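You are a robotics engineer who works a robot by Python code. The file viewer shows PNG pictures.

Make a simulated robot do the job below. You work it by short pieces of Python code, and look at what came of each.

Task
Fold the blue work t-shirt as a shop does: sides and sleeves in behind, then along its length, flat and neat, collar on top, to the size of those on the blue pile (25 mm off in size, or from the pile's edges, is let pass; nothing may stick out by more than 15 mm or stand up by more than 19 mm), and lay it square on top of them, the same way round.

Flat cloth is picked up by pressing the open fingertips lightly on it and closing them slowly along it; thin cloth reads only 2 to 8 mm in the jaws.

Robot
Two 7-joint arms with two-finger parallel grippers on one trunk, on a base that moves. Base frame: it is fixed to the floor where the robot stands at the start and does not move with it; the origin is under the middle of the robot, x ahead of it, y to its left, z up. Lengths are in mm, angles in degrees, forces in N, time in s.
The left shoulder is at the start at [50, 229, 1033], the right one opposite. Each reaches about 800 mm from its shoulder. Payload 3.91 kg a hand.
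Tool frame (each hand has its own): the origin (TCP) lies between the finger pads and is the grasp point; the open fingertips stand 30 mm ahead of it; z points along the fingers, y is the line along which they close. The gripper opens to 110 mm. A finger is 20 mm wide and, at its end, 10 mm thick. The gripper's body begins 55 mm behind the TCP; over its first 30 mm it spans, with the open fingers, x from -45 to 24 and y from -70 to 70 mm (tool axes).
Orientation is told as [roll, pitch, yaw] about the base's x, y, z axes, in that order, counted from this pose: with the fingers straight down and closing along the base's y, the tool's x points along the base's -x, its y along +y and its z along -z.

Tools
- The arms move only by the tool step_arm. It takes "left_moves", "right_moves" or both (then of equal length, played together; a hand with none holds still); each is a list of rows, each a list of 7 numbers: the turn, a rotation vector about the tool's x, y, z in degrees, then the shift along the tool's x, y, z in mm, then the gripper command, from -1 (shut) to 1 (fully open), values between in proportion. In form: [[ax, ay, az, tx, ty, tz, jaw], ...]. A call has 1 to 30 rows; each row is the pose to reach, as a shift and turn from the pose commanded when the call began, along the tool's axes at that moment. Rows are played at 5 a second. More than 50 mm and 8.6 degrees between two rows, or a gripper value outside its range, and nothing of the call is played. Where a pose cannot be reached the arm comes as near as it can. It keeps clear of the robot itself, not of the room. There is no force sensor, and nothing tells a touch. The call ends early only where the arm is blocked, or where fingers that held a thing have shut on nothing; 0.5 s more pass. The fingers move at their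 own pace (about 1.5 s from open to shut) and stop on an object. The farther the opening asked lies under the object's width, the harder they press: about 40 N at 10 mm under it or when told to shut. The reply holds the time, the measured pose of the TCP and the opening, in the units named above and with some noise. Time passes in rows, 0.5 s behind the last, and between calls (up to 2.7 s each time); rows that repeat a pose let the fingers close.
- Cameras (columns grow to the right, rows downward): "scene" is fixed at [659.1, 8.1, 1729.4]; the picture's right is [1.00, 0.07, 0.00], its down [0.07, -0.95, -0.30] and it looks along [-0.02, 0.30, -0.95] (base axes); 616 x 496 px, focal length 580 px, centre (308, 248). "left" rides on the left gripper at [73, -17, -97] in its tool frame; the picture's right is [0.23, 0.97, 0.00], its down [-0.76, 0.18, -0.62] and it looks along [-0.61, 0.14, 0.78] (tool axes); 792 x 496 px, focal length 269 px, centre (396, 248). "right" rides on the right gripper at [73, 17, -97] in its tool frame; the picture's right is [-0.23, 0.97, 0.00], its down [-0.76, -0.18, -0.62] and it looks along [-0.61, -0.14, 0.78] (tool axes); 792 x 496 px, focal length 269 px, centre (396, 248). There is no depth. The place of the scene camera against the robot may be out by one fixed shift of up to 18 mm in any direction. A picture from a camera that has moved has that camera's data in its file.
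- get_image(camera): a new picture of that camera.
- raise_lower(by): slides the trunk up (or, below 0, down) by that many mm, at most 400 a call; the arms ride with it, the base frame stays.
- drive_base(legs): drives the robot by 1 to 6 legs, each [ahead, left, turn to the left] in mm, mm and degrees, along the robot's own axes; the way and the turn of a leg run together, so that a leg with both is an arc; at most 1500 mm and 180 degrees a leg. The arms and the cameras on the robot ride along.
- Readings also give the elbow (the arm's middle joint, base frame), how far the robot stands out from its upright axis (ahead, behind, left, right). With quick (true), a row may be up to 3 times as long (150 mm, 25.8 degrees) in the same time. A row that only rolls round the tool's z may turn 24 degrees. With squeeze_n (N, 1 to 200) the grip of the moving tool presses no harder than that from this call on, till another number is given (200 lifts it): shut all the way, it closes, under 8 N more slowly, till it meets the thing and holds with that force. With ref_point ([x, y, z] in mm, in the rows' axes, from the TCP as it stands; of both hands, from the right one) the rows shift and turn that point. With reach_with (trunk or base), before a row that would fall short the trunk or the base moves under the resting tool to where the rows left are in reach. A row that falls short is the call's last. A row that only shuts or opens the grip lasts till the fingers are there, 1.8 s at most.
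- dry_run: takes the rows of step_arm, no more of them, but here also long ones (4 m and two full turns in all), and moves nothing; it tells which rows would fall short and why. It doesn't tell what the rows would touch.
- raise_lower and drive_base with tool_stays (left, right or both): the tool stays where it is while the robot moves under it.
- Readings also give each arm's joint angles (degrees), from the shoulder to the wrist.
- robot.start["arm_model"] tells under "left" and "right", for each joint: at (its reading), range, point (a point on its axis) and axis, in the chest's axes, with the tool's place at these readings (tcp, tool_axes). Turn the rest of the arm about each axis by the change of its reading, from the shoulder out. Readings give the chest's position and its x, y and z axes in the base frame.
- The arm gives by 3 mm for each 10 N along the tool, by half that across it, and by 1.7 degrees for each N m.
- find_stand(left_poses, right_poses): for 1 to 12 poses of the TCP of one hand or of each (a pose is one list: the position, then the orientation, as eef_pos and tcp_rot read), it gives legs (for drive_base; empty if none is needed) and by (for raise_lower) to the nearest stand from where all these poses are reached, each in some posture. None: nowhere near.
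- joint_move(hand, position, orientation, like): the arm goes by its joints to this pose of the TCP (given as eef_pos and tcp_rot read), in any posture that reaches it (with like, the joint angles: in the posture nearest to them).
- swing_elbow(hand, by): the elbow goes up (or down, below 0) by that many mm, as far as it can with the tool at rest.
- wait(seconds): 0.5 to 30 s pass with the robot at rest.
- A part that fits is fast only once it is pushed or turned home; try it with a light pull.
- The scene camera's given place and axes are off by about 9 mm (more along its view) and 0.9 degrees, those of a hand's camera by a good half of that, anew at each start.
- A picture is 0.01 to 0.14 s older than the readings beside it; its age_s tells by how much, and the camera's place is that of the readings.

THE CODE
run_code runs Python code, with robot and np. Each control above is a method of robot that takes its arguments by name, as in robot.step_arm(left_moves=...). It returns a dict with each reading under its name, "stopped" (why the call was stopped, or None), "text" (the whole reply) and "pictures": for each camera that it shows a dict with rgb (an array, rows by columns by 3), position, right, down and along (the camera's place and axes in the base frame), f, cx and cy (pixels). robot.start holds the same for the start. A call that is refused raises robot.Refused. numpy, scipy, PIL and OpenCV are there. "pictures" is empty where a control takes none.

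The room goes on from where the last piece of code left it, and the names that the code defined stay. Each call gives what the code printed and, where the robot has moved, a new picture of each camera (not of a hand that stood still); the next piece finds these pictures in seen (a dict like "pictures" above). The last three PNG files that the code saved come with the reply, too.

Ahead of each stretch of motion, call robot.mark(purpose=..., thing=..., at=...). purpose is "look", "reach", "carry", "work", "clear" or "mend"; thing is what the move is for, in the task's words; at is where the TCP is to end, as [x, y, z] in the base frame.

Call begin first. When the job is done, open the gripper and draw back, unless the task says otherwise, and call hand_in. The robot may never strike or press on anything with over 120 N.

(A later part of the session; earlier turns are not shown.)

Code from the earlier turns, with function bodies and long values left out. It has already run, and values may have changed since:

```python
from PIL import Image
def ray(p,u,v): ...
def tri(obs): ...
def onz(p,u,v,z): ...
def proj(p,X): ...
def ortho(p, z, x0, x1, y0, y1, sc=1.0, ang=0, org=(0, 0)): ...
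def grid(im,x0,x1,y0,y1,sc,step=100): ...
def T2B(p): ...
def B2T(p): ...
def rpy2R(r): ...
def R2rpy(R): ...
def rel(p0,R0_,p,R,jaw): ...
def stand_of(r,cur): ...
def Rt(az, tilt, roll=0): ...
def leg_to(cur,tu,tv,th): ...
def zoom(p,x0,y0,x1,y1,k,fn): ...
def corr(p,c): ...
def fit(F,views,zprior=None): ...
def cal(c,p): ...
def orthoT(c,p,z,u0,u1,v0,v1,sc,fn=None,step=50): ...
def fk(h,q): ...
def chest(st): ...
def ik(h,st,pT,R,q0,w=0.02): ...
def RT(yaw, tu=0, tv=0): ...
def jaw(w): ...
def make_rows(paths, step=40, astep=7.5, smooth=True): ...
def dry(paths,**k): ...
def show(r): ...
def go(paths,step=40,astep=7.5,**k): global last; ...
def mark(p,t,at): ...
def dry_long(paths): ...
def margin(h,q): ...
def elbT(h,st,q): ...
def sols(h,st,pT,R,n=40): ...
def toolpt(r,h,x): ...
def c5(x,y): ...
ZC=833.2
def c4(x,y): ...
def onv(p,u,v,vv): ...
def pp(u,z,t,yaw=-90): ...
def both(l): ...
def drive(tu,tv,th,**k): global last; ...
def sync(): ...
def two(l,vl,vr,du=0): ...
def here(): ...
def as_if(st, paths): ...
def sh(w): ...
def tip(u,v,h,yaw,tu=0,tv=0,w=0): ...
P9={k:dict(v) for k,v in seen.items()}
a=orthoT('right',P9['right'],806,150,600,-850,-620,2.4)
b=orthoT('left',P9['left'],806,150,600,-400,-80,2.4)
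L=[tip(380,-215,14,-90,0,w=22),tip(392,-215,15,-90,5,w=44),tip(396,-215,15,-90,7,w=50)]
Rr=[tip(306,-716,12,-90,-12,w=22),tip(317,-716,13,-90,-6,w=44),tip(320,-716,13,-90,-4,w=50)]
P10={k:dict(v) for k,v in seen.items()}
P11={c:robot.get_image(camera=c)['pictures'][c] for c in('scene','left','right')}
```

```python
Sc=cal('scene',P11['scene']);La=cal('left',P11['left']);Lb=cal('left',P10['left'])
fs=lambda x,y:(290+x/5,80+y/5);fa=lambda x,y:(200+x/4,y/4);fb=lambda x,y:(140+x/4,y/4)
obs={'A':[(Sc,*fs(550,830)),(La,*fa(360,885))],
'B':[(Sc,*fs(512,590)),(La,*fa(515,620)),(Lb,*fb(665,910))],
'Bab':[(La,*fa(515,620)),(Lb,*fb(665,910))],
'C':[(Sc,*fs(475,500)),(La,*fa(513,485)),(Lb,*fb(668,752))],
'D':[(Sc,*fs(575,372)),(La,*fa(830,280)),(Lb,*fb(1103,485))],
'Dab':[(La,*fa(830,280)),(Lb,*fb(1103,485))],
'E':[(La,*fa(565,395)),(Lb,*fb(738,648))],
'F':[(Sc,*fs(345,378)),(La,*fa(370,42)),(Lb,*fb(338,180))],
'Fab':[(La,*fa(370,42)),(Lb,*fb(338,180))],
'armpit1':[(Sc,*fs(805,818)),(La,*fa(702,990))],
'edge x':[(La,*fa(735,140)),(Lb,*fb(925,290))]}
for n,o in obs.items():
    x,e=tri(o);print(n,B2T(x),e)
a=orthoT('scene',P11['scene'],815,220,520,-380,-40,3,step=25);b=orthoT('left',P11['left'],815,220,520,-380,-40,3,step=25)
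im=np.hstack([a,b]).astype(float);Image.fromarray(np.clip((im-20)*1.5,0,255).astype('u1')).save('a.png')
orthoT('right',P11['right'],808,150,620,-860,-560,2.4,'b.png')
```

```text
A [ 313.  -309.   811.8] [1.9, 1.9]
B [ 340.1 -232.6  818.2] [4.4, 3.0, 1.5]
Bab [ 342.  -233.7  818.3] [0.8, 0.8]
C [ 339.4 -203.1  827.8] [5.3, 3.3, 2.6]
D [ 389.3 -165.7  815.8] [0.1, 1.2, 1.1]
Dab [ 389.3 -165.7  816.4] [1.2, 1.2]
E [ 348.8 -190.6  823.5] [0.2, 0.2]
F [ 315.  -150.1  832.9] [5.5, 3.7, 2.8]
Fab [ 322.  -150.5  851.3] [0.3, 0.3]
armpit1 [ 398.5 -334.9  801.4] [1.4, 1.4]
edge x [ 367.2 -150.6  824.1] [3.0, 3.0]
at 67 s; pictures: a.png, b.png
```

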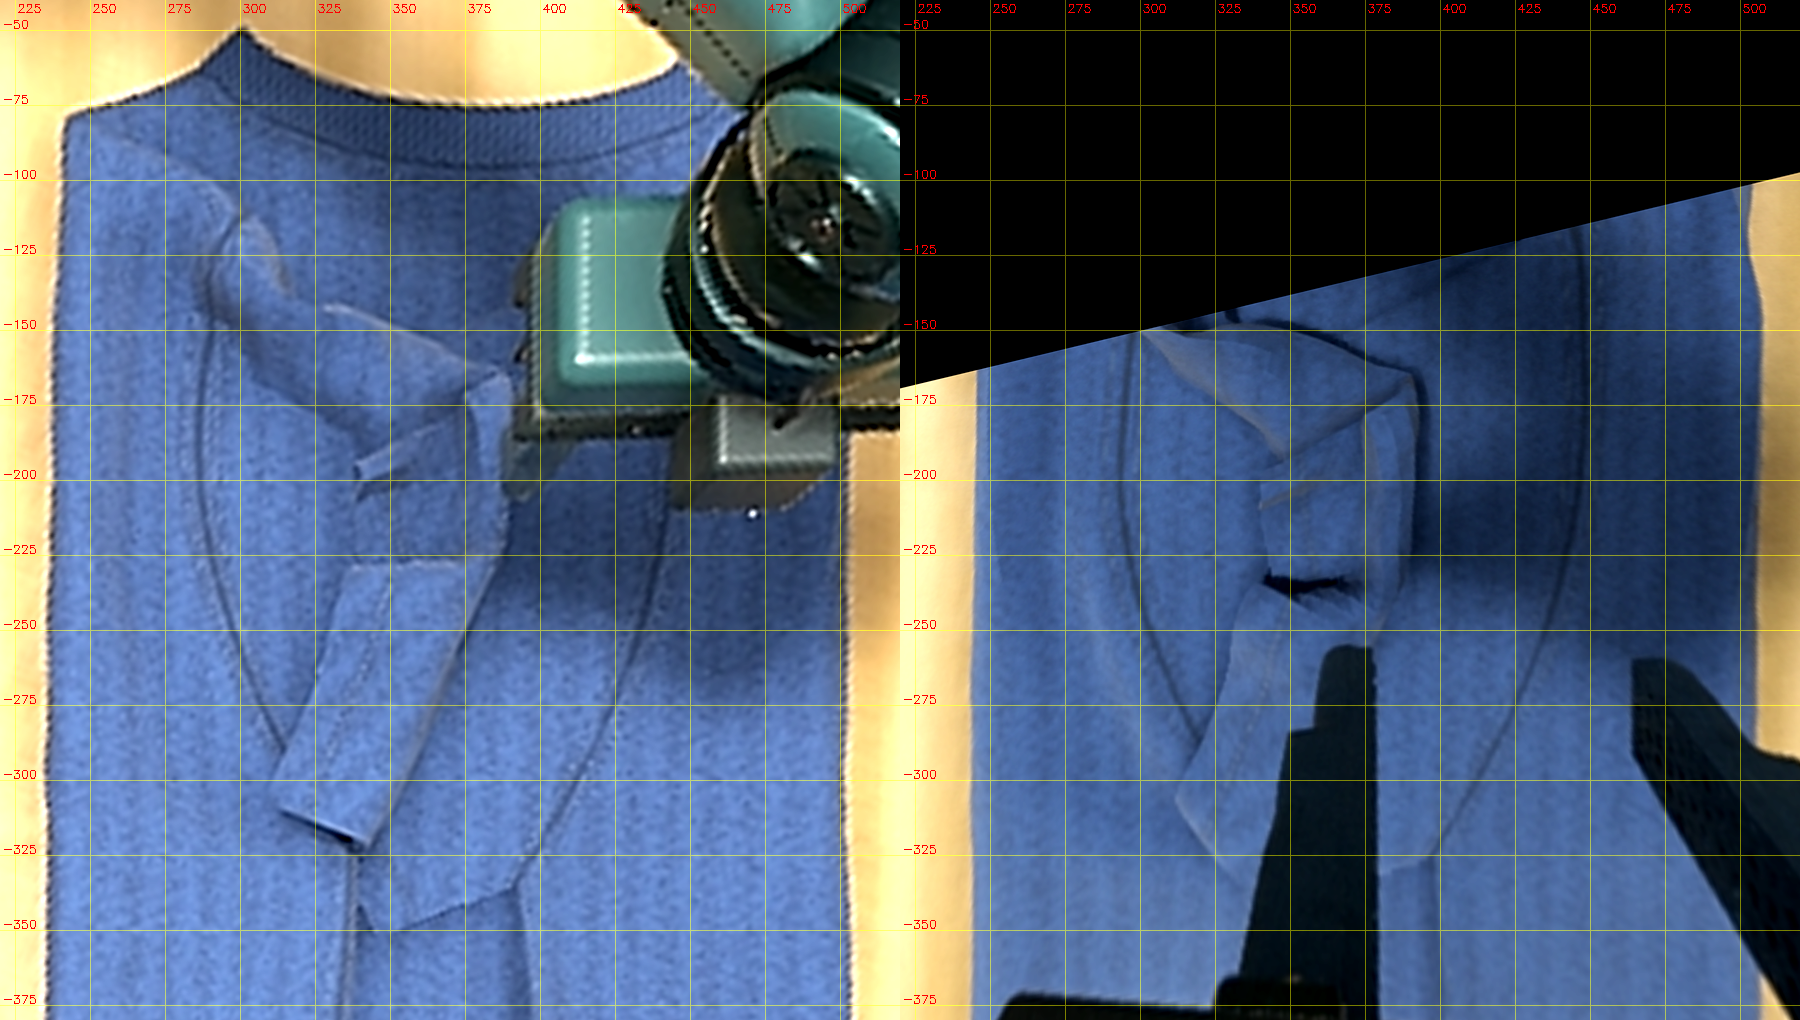

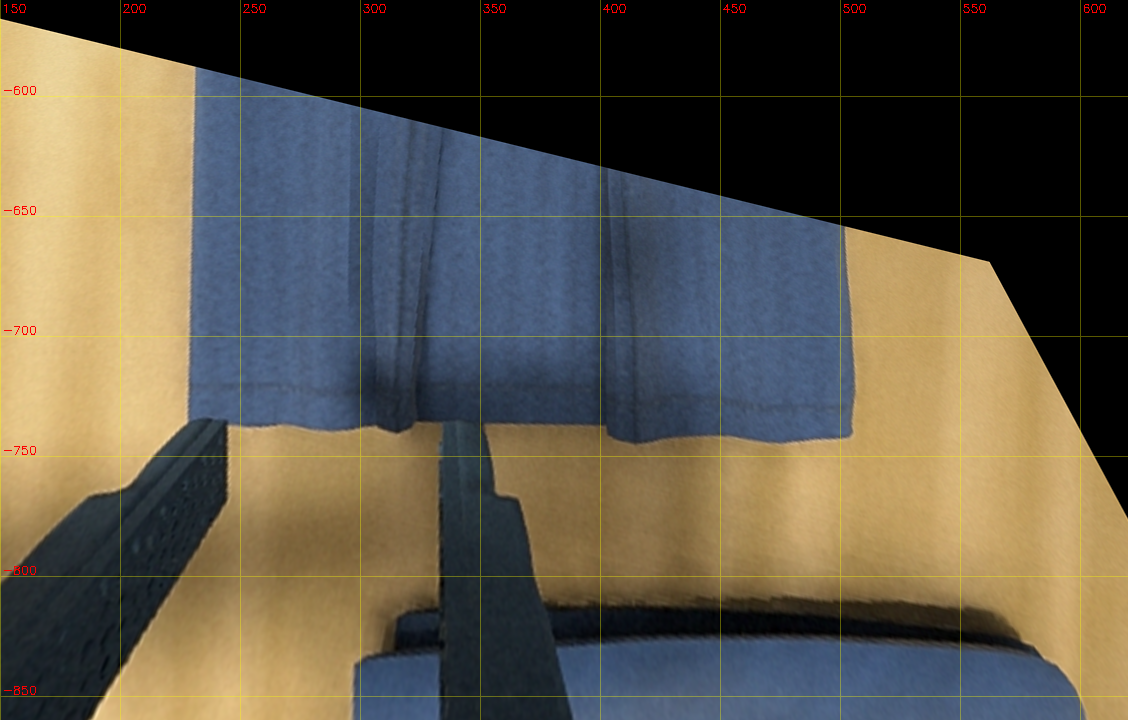

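```python
mark('mend','blue work t-shirt, doubled-back sleeve end',[347,-213,ZC+17])
r=go({'left':[tip(351,-213,45,-90,12,w=42),tip(351,-213,17,-90,12,w=42)]},step=[25,10])
```

```text
left T [ 344.2 -212.1  849.4] err [-0.6  0.9 -0.1] rot [12.0, 0.0, -64.9] w 42.0 q [105.8, 12.1, -113.1, 79.2, 98.3, -69.0, -25.1] elb [ 148.8   33.7 1109.1]
right T [ 310.5 -700.8  933.3] err [ 0.5 -0.8  0.1] rot [-0.1, 0.2, -65.1] w 50.0 q [116.9, 58.7, -115.6, 70.1, -76.3, 92.7, -81.3] elb [  12.6 -726.9 1104.8]
t 69.0 stopped None base [-195.6 -241.6   25. ] chest [-199.2 -242.6 1033.1] [590.0, 300.0, 340.0, 550.0]
at 69 s; pictures: scene, left
```

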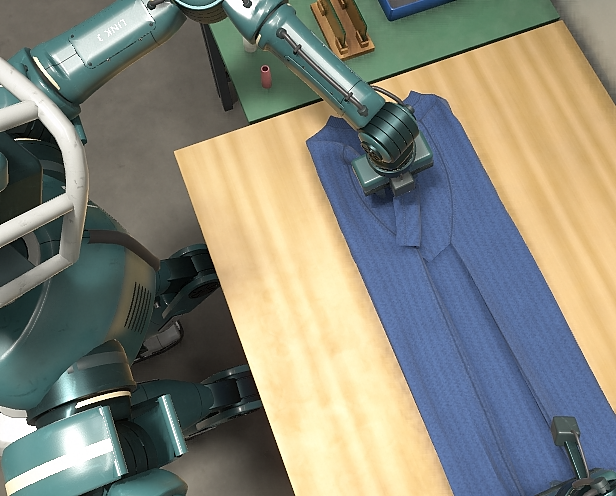

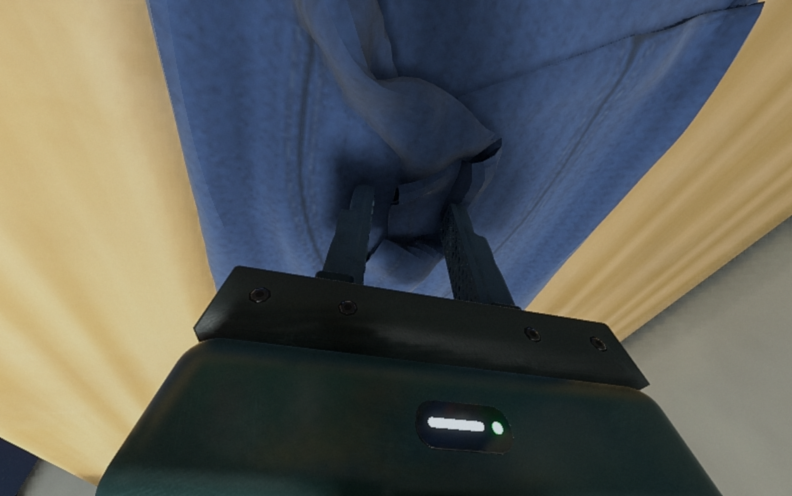

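```python
mark('mend','blue work t-shirt, doubled-back sleeve end',[356,-213,ZC+10])
L=[tip(351,-213,13.5,-90,12,w=42)]+[tip(351+(42-w)*0.3,-213,9.5+w*0.095,-90,12,w=w) for w in (37,32,27,22,17,13)]+[tip(361,-213,10,-90,12,w=0)]*2
r=go({'left':L})
zoom(robot.get_image(camera='left')['pictures']['left'],260,40,560,300,4,'a.png')
```

```text
left T [ 354.  -212.1  842.9] err [-0.7  0.9  0.4] rot [12.0, 0.1, -64.8] w 3.6 q [104.4, 11.2, -113.0, 76.2, 98.0, -68.9, -26.8] elb [ 150.8   28.4 1102. ]
right T [ 310.4 -700.8  933.3] err [ 0.4 -0.8  0.1] rot [-0.1, 0.2, -65.1] w 50.0 q [116.9, 58.7, -115.6, 70.1, -76.3, 92.7, -81.3] elb [  12.6 -726.9 1104.8]
t 71.9 stopped None base [-195.6 -241.6   25. ] chest [-199.3 -242.5 1033.1] [600.0, 300.0, 340.0, 550.0]
at 72 s; pictures: scene, left, a.png
```

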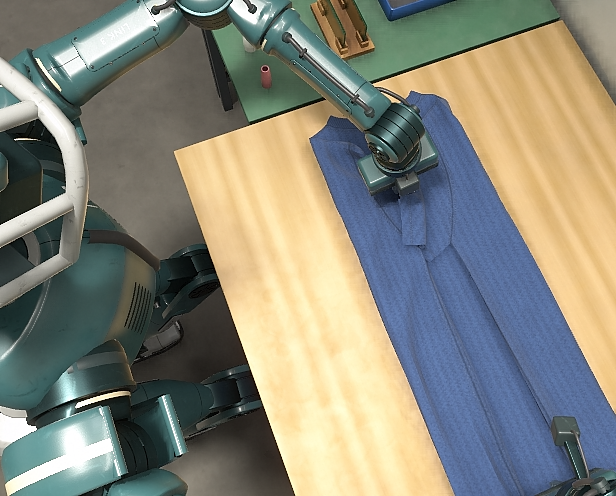

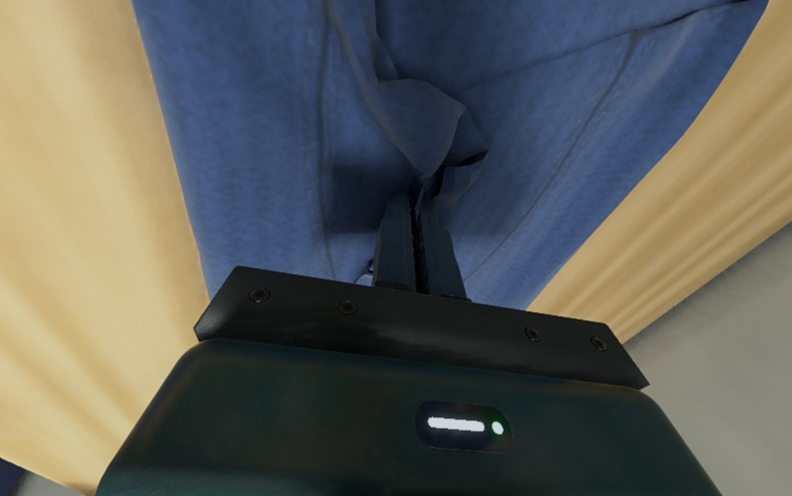

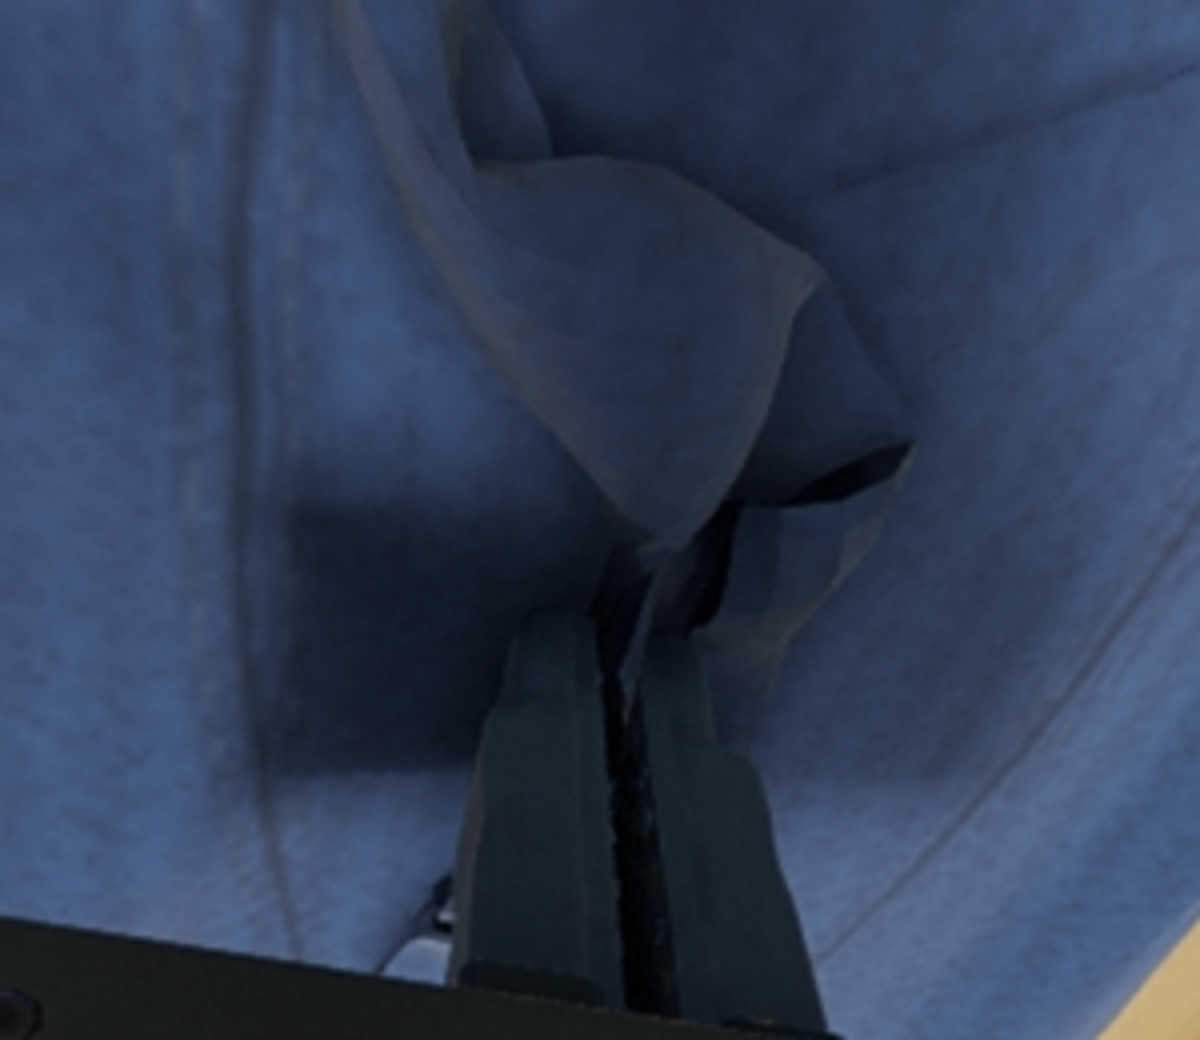

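```python
mark('mend','blue work t-shirt, draw the sleeve out flat',[380,-213,ZC+55])
r=go({'left':[tip(364,-213,28,-90,12),tip(380,-213,52,-90,14)]},step=12)
P12={c:robot.get_image(camera=c)['pictures'][c] for c in('scene','left')}
def enh(fn):
    im=np.array(Image.open(fn)).astype(float);Image.fromarray(np.clip(255*(im/255)**0.75*1.15,0,255).astype('u1')).save(fn)
zoom(P12['left'],200,0,560,300,4,'a.png');enh('a.png');zoom(P12['scene'],290,80,500,290,5,'b.png')
```

```text
left T [ 372.  -212.5  884.2] err [-0.7  0.5 -0.1] rot [13.8, 0.0, -64.8] w 3.6 q [107.6, 10.2, -111.5, 72.0, 100.4, -71.5, -30.4] elb [ 147.1   23.3 1118.9]
right T [ 310.5 -700.8  933.4] err [ 0.5 -0.8  0.2] rot [-0.1, 0.2, -65.1] w 50.0 q [116.9, 58.7, -115.5, 70.1, -76.3, 92.7, -81.3] elb [  12.6 -726.9 1104.8]
t 73.3 stopped None base [-195.6 -241.6   25. ] chest [-199.2 -242.6 1032.8] [610.0, 300.0, 330.0, 550.0]
at 73 s; pictures: scene, left, a.png, b.png
```

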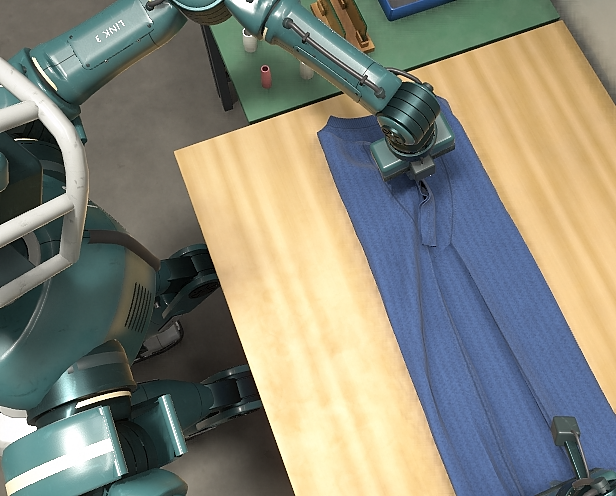

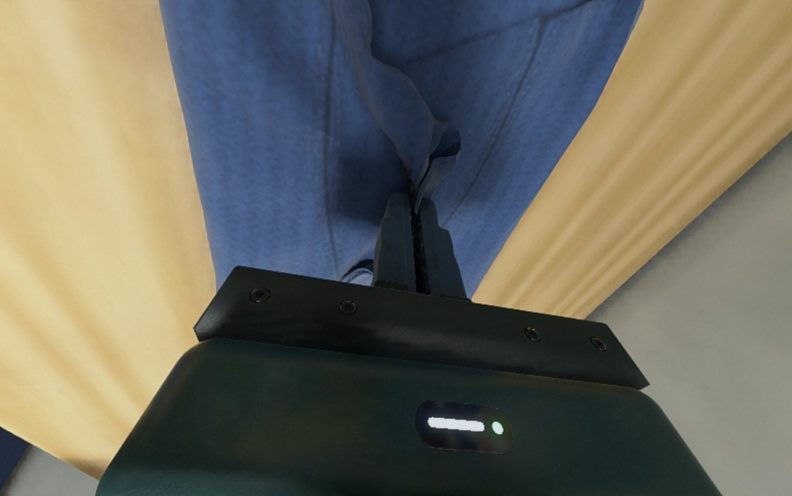

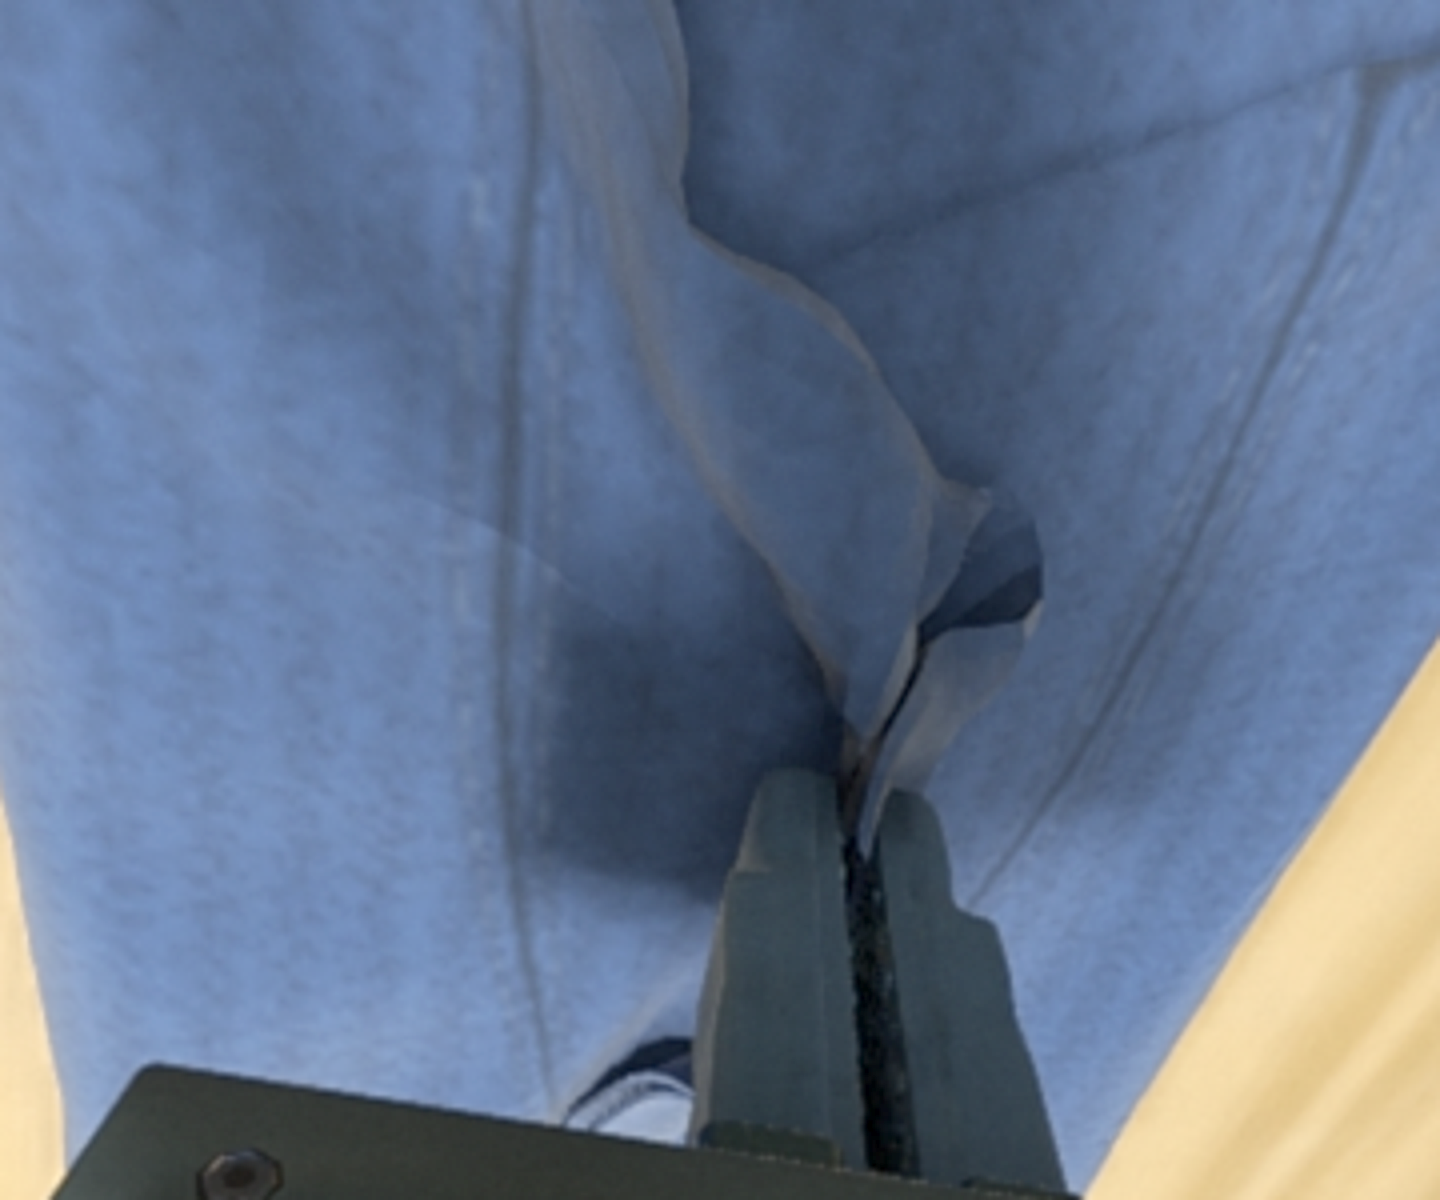

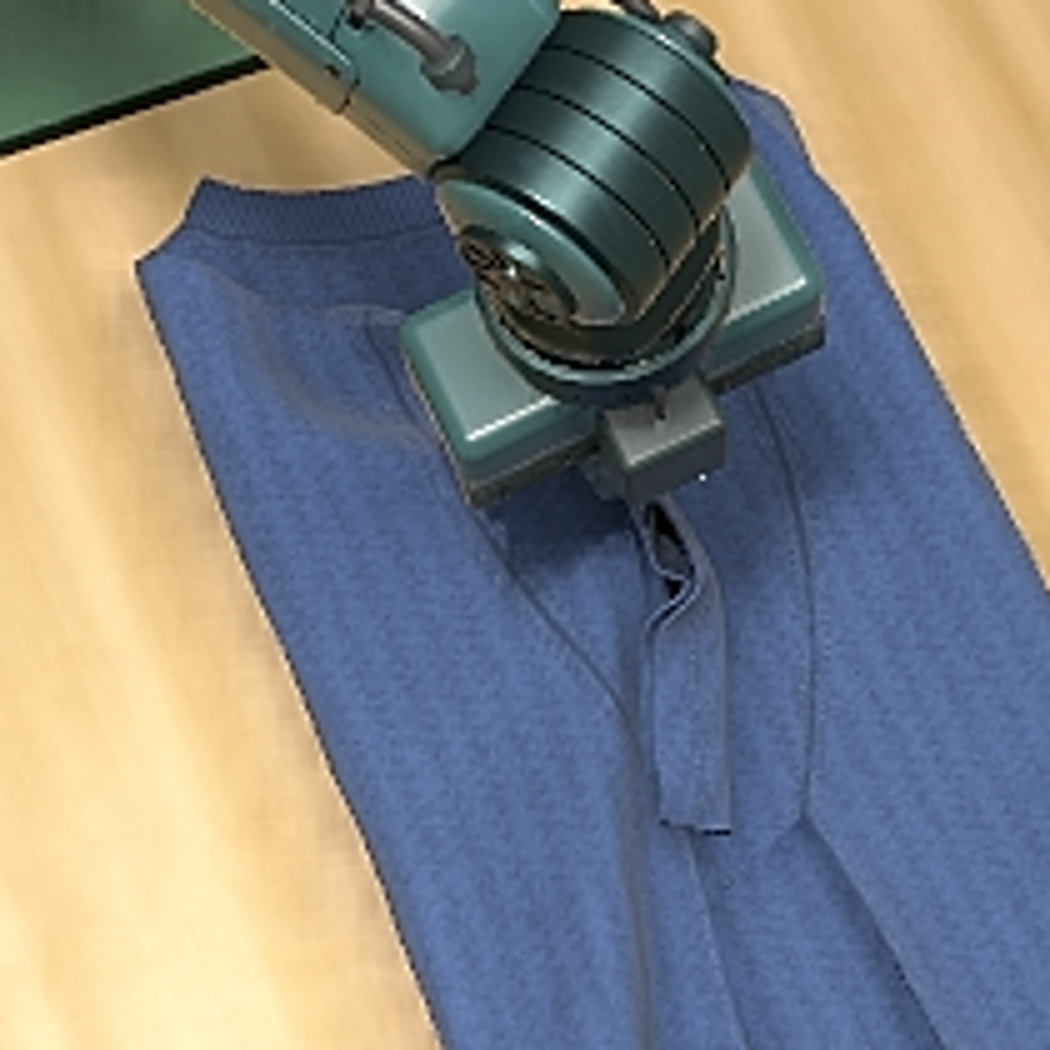

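```python
mark('mend','blue work t-shirt, restore the second fold line',[262,-213,ZC+88])
r=go({'left':[tip(345,-213,68,-90,10),tip(300,-213,82,-90,5),tip(262,-213,88,-90,0)]},step=16)
P13={c:robot.get_image(camera=c)['pictures'][c] for c in('scene','left')}
zoom(P13['left'],200,0,560,300,4,'a.png');enh('a.png');orthoT('scene',P13['scene'],805,150,600,-800,0,1.5,'b.png')
```

```text
left T [ 261.8 -212.4  921.5] err [-0.2  0.6  0.3] rot [0.0, 0.2, -64.9] w 3.6 q [113.7, 16.3, -106.9, 88.8, 113.1, -81.5, -22.4] elb [ 130.9   55.2 1149.2]
right T [ 310.5 -700.8  933.3] err [ 0.5 -0.8  0.1] rot [-0.1, 0.1, -65.1] w 50.0 q [116.9, 58.7, -115.5, 70.1, -76.3, 92.8, -81.3] elb [  12.6 -726.9 1104.8]
t 75.7 stopped None base [-195.6 -241.6   25. ] chest [-199.2 -242.6 1032.5] [570.0, 300.0, 360.0, 550.0]
at 76 s; pictures: scene, left, a.png, b.png
```

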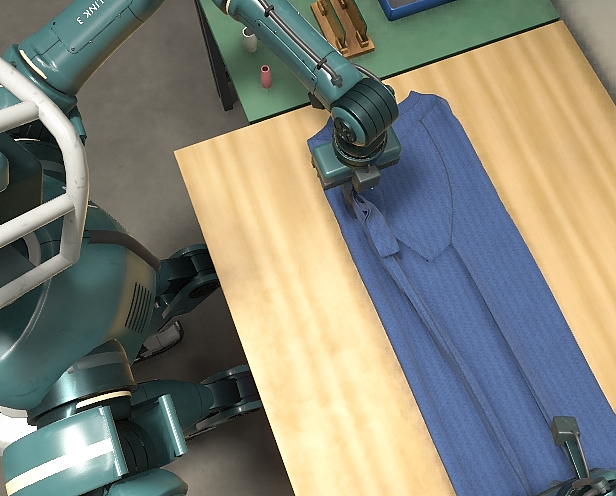

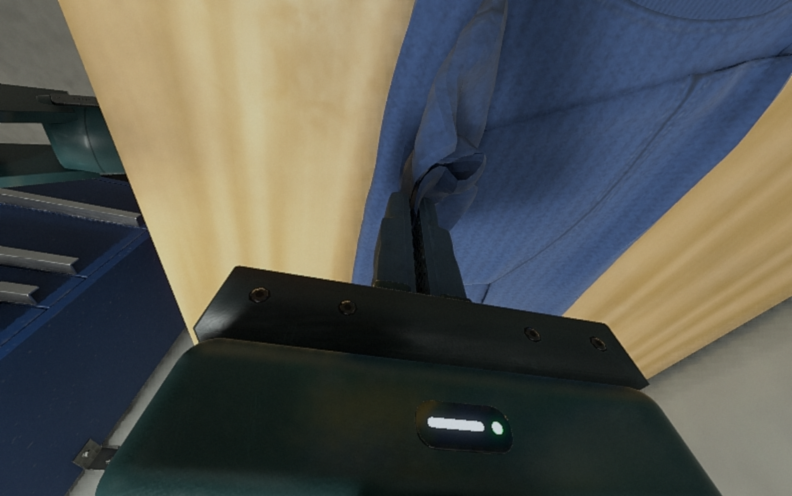

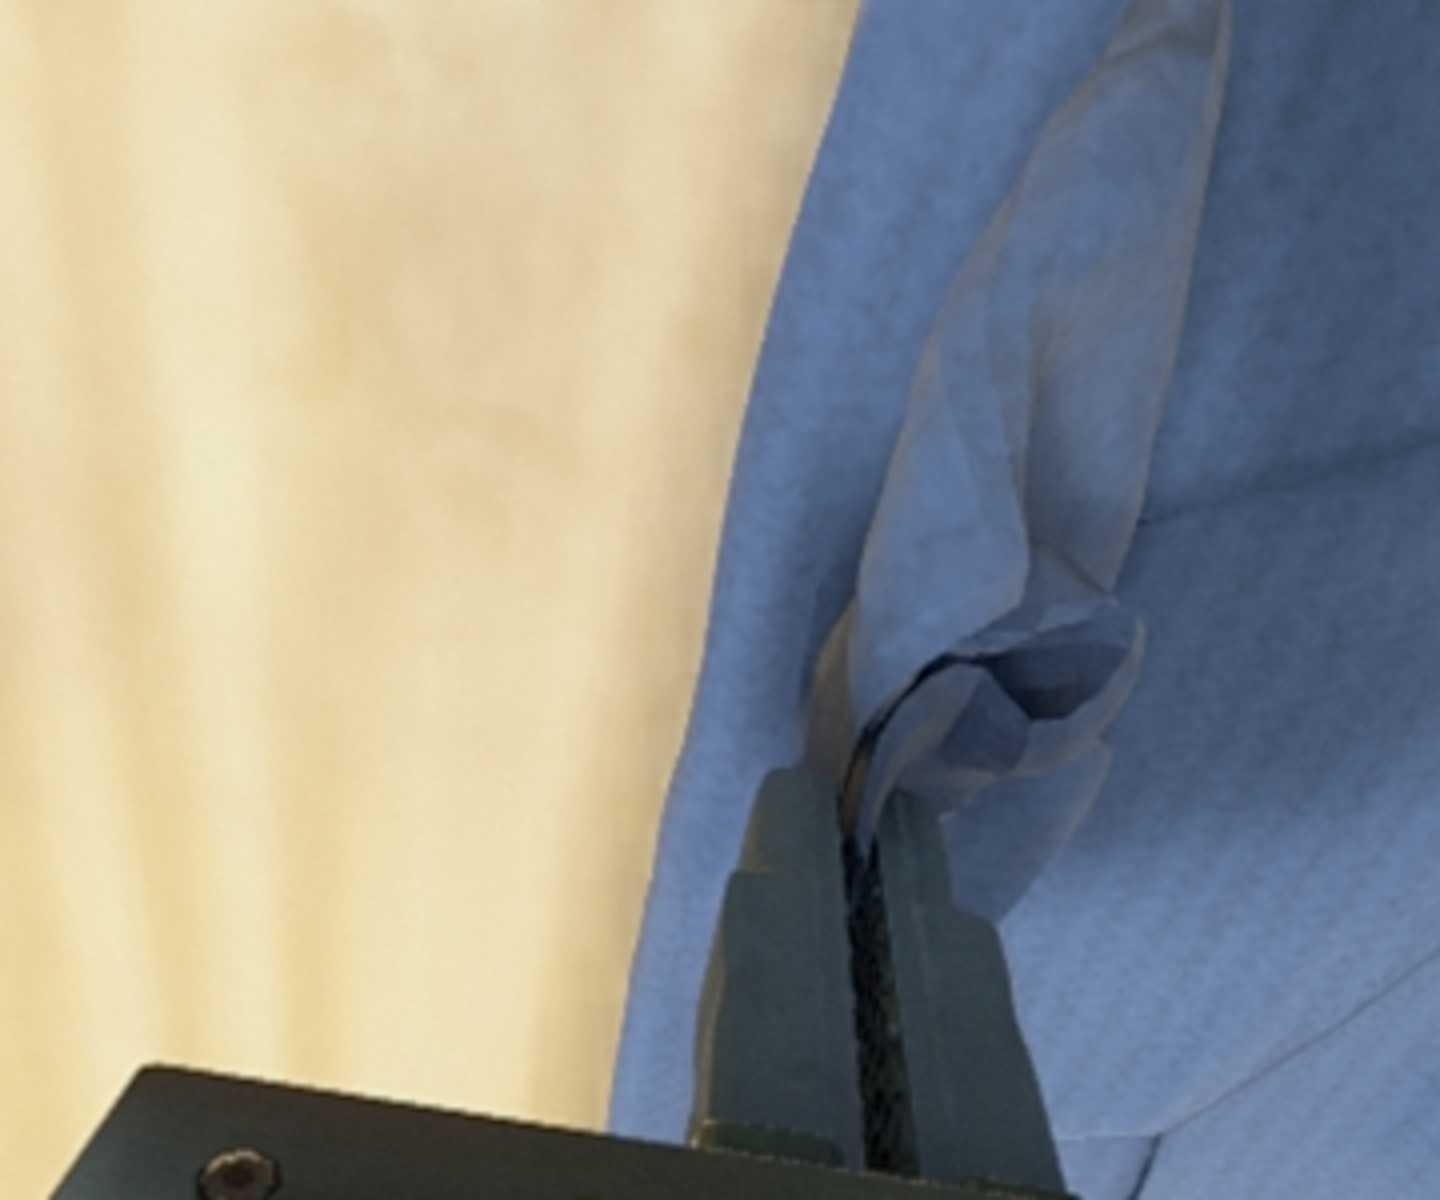

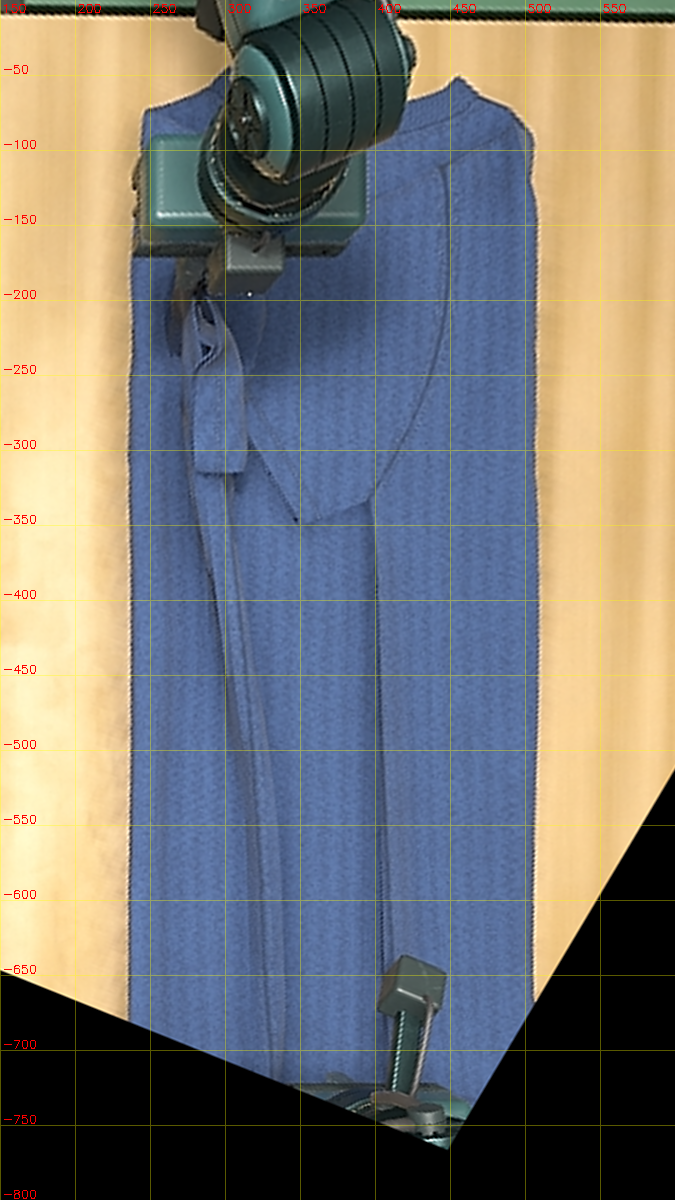

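```python
def spread(u0,v,h0,dh,w,yaw=-90,tmax=10):
    d=w+10;t=min(tmax,np.degrees(np.arcsin(min(1,dh/d))));a=np.radians(t)
    c,sn=np.cos(np.radians(yaw+90)),np.sin(np.radians(yaw+90));k=(w/2+10)*np.cos(a)
    return tip(u0+k*c,v+k*sn,h0+(w/2+10)*np.sin(a),yaw,t*c,t*sn,w=w)
mark('mend','blue work t-shirt, lay the flap down and smooth the sleeve',[385,-213,ZC+6])
L=[tip(295,-213,75,-90,4),tip(322,-213,52,-90,8),tip(334,-213,30,-90,10),tip(335,-213,12,-90,10),tip(335,-213,7,-90,10)]
r=go({'left':L},step=14)
L=[spread(322,-213,2.5,6,w) for w in (16,26,36,46,56,66,76,86,96,106,110)]
r=go({'left':L})
P14={c:robot.get_image(camera=c)['pictures'][c] for c in('scene','left')}
zoom(P14['left'],200,0,560,300,4,'a.png');enh('a.png');zoom(P14['scene'],290,80,500,290,5,'b.png')
```

```text
left T [ 329.4 -212.2  841.3] err [-0.4  0.8  1.6] rot [10.1, 0.1, -64.8] w 3.6 q [105.3, 12.7, -113.0, 81.6, 98.7, -69.4, -23.6] elb [ 148.1   37.3 1107.1]
right T [ 310.3 -700.8  933.4] err [ 0.3 -0.8  0.2] rot [-0.1, 0.2, -65.1] w 50.0 q [116.8, 58.7, -115.6, 70.1, -76.4, 92.7, -81.3] elb [  12.6 -726.9 1104.8]
t 78.9 stopped None base [-195.6 -241.6   25. ] chest [-199.4 -242.6 1033.3] [580.0, 300.0, 350.0, 550.0]
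left T [ 383.3 -212.3  841.2] err [-2.1  0.7  2.3] rot [2.4, 0.0, -64.8] w 110.0 q [98.6, 4.4, -108.8, 54.2, 106.0, -79.0, -42.6] elb [ 158.9   -8.5 1073. ]
right T [ 310.2 -700.8  933.7] err [ 0.2 -0.8  0.5] rot [-0.1, 0.1, -65.1] w 50.0 q [116.9, 58.8, -115.5, 70.2, -76.4, 92.7, -81.2] elb [  11.5 -726.4 1105.1]
t 81.5 stopped None base [-195.6 -241.6   25. ] chest [-199.6 -242.6 1033.2] [650.0, 300.0, 300.0, 550.0]
at 82 s; pictures: scene, left, a.png, b.png
```

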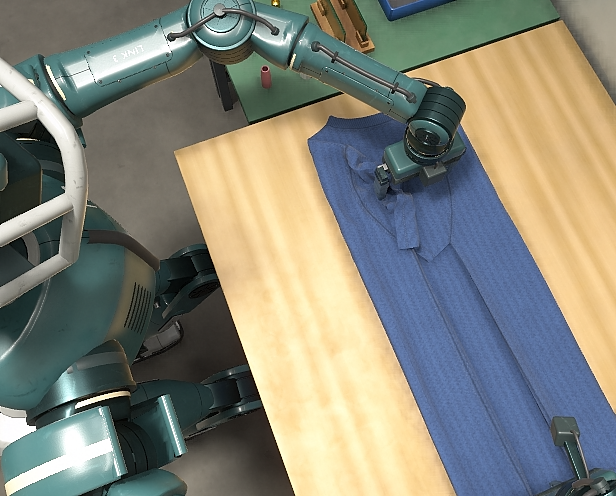

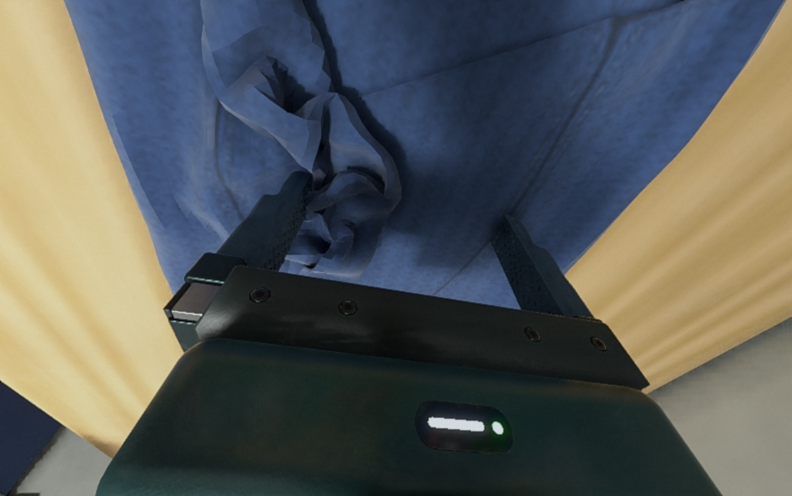

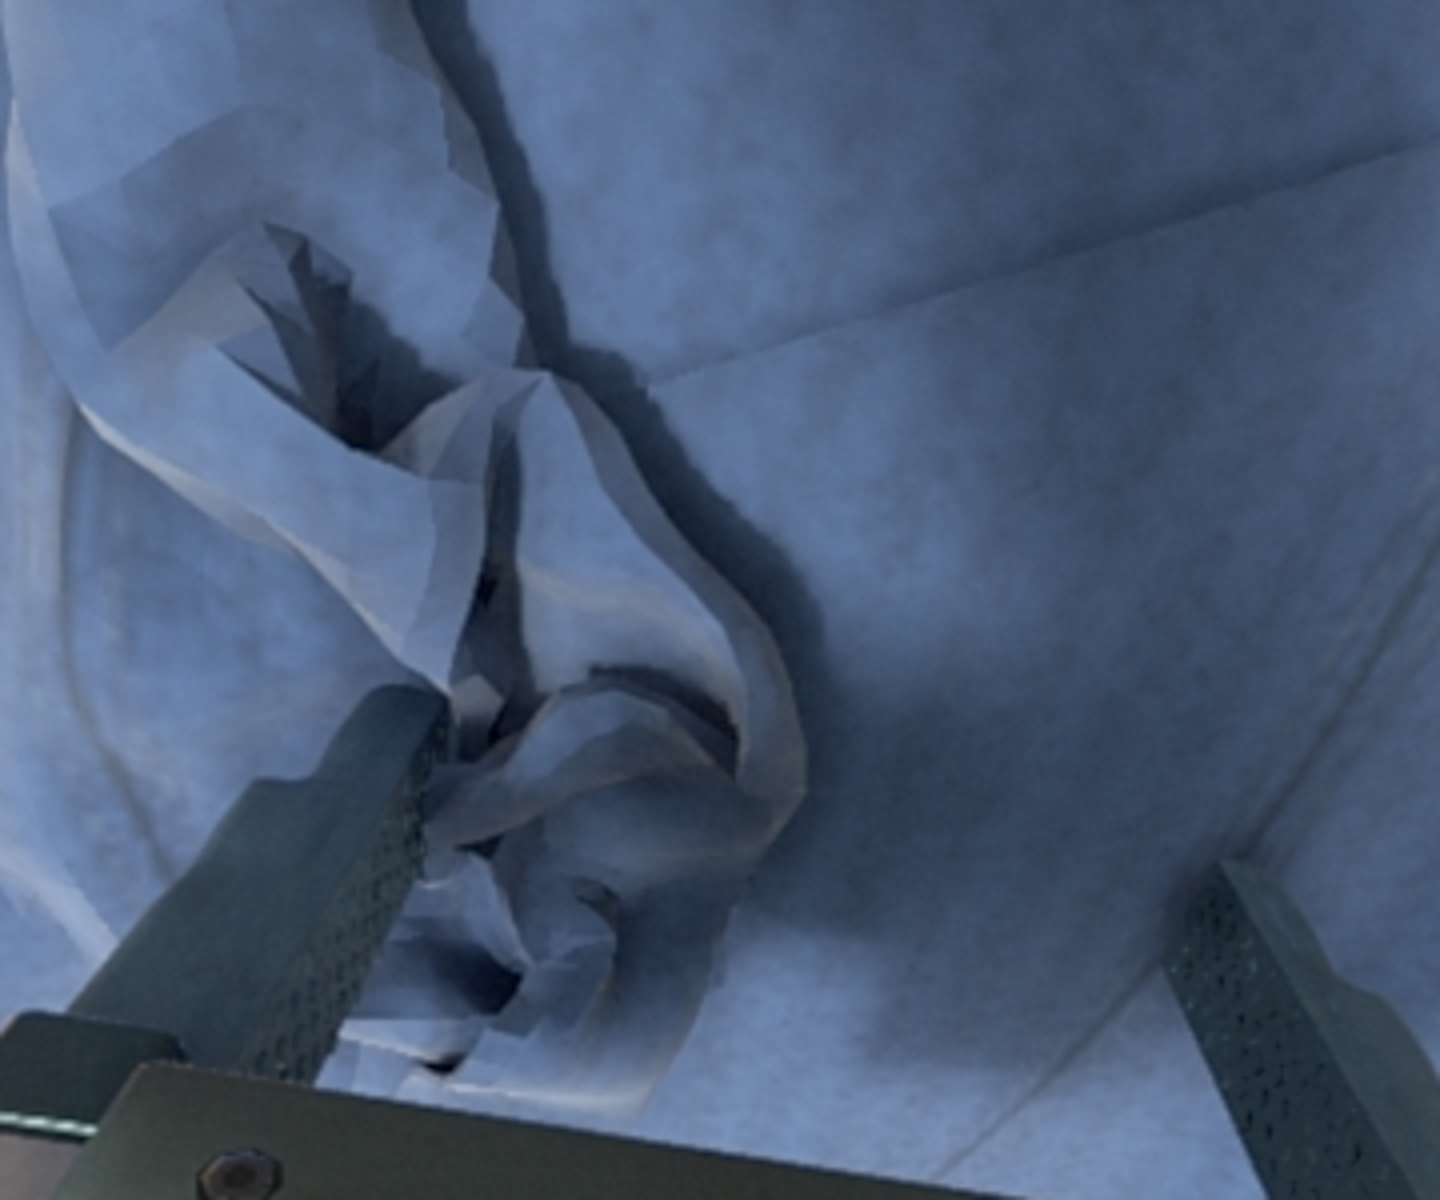

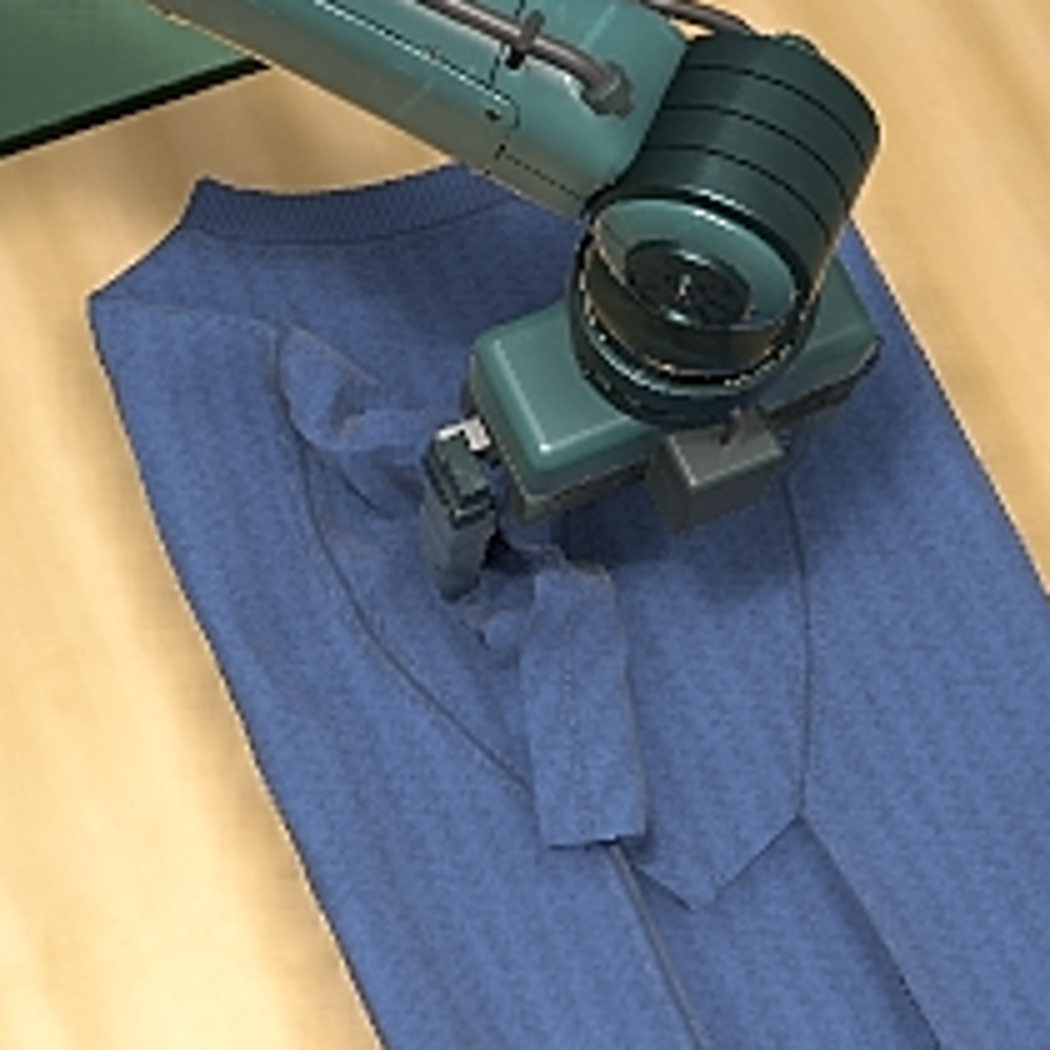

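```python
mark('mend','blue work t-shirt, lift clear of the sleeve',[375,-225,ZC+75])
r=go({'left':[tip(385,-213,35,-90,3,w=110),tip(378,-215,75,-90,3,w=110)]},step=16)
P15={c:robot.get_image(camera=c)['pictures'][c] for c in('scene','left')}
zoom(P15['left'],220,0,500,260,5,'a.png');enh('a.png');zoom(P15['scene'],320,120,460,270,7,'b.png');enh('b.png')
```

```text
left T [ 376.1 -213.9  908.4] err [-0.3  1.1  0.2] rot [3.0, 0.0, -64.9] w 110.0 q [105.7, 5.2, -107.1, 56.2, 109.4, -84.2, -41.8] elb [ 151.    -3.8 1111.1]
right T [ 310.7 -700.7  933.5] err [ 0.7 -0.7  0.3] rot [-0.1, 0.1, -65.1] w 50.0 q [117.0, 58.7, -115.5, 70.1, -76.3, 92.8, -81.2] elb [  11.5 -726.4 1105.1]
t 83.1 stopped None base [-195.6 -241.6   25. ] chest [-199.1 -242.5 1032.5] [640.0, 300.0, 310.0, 550.0]
at 83 s; pictures: scene, left, a.png, b.png
```

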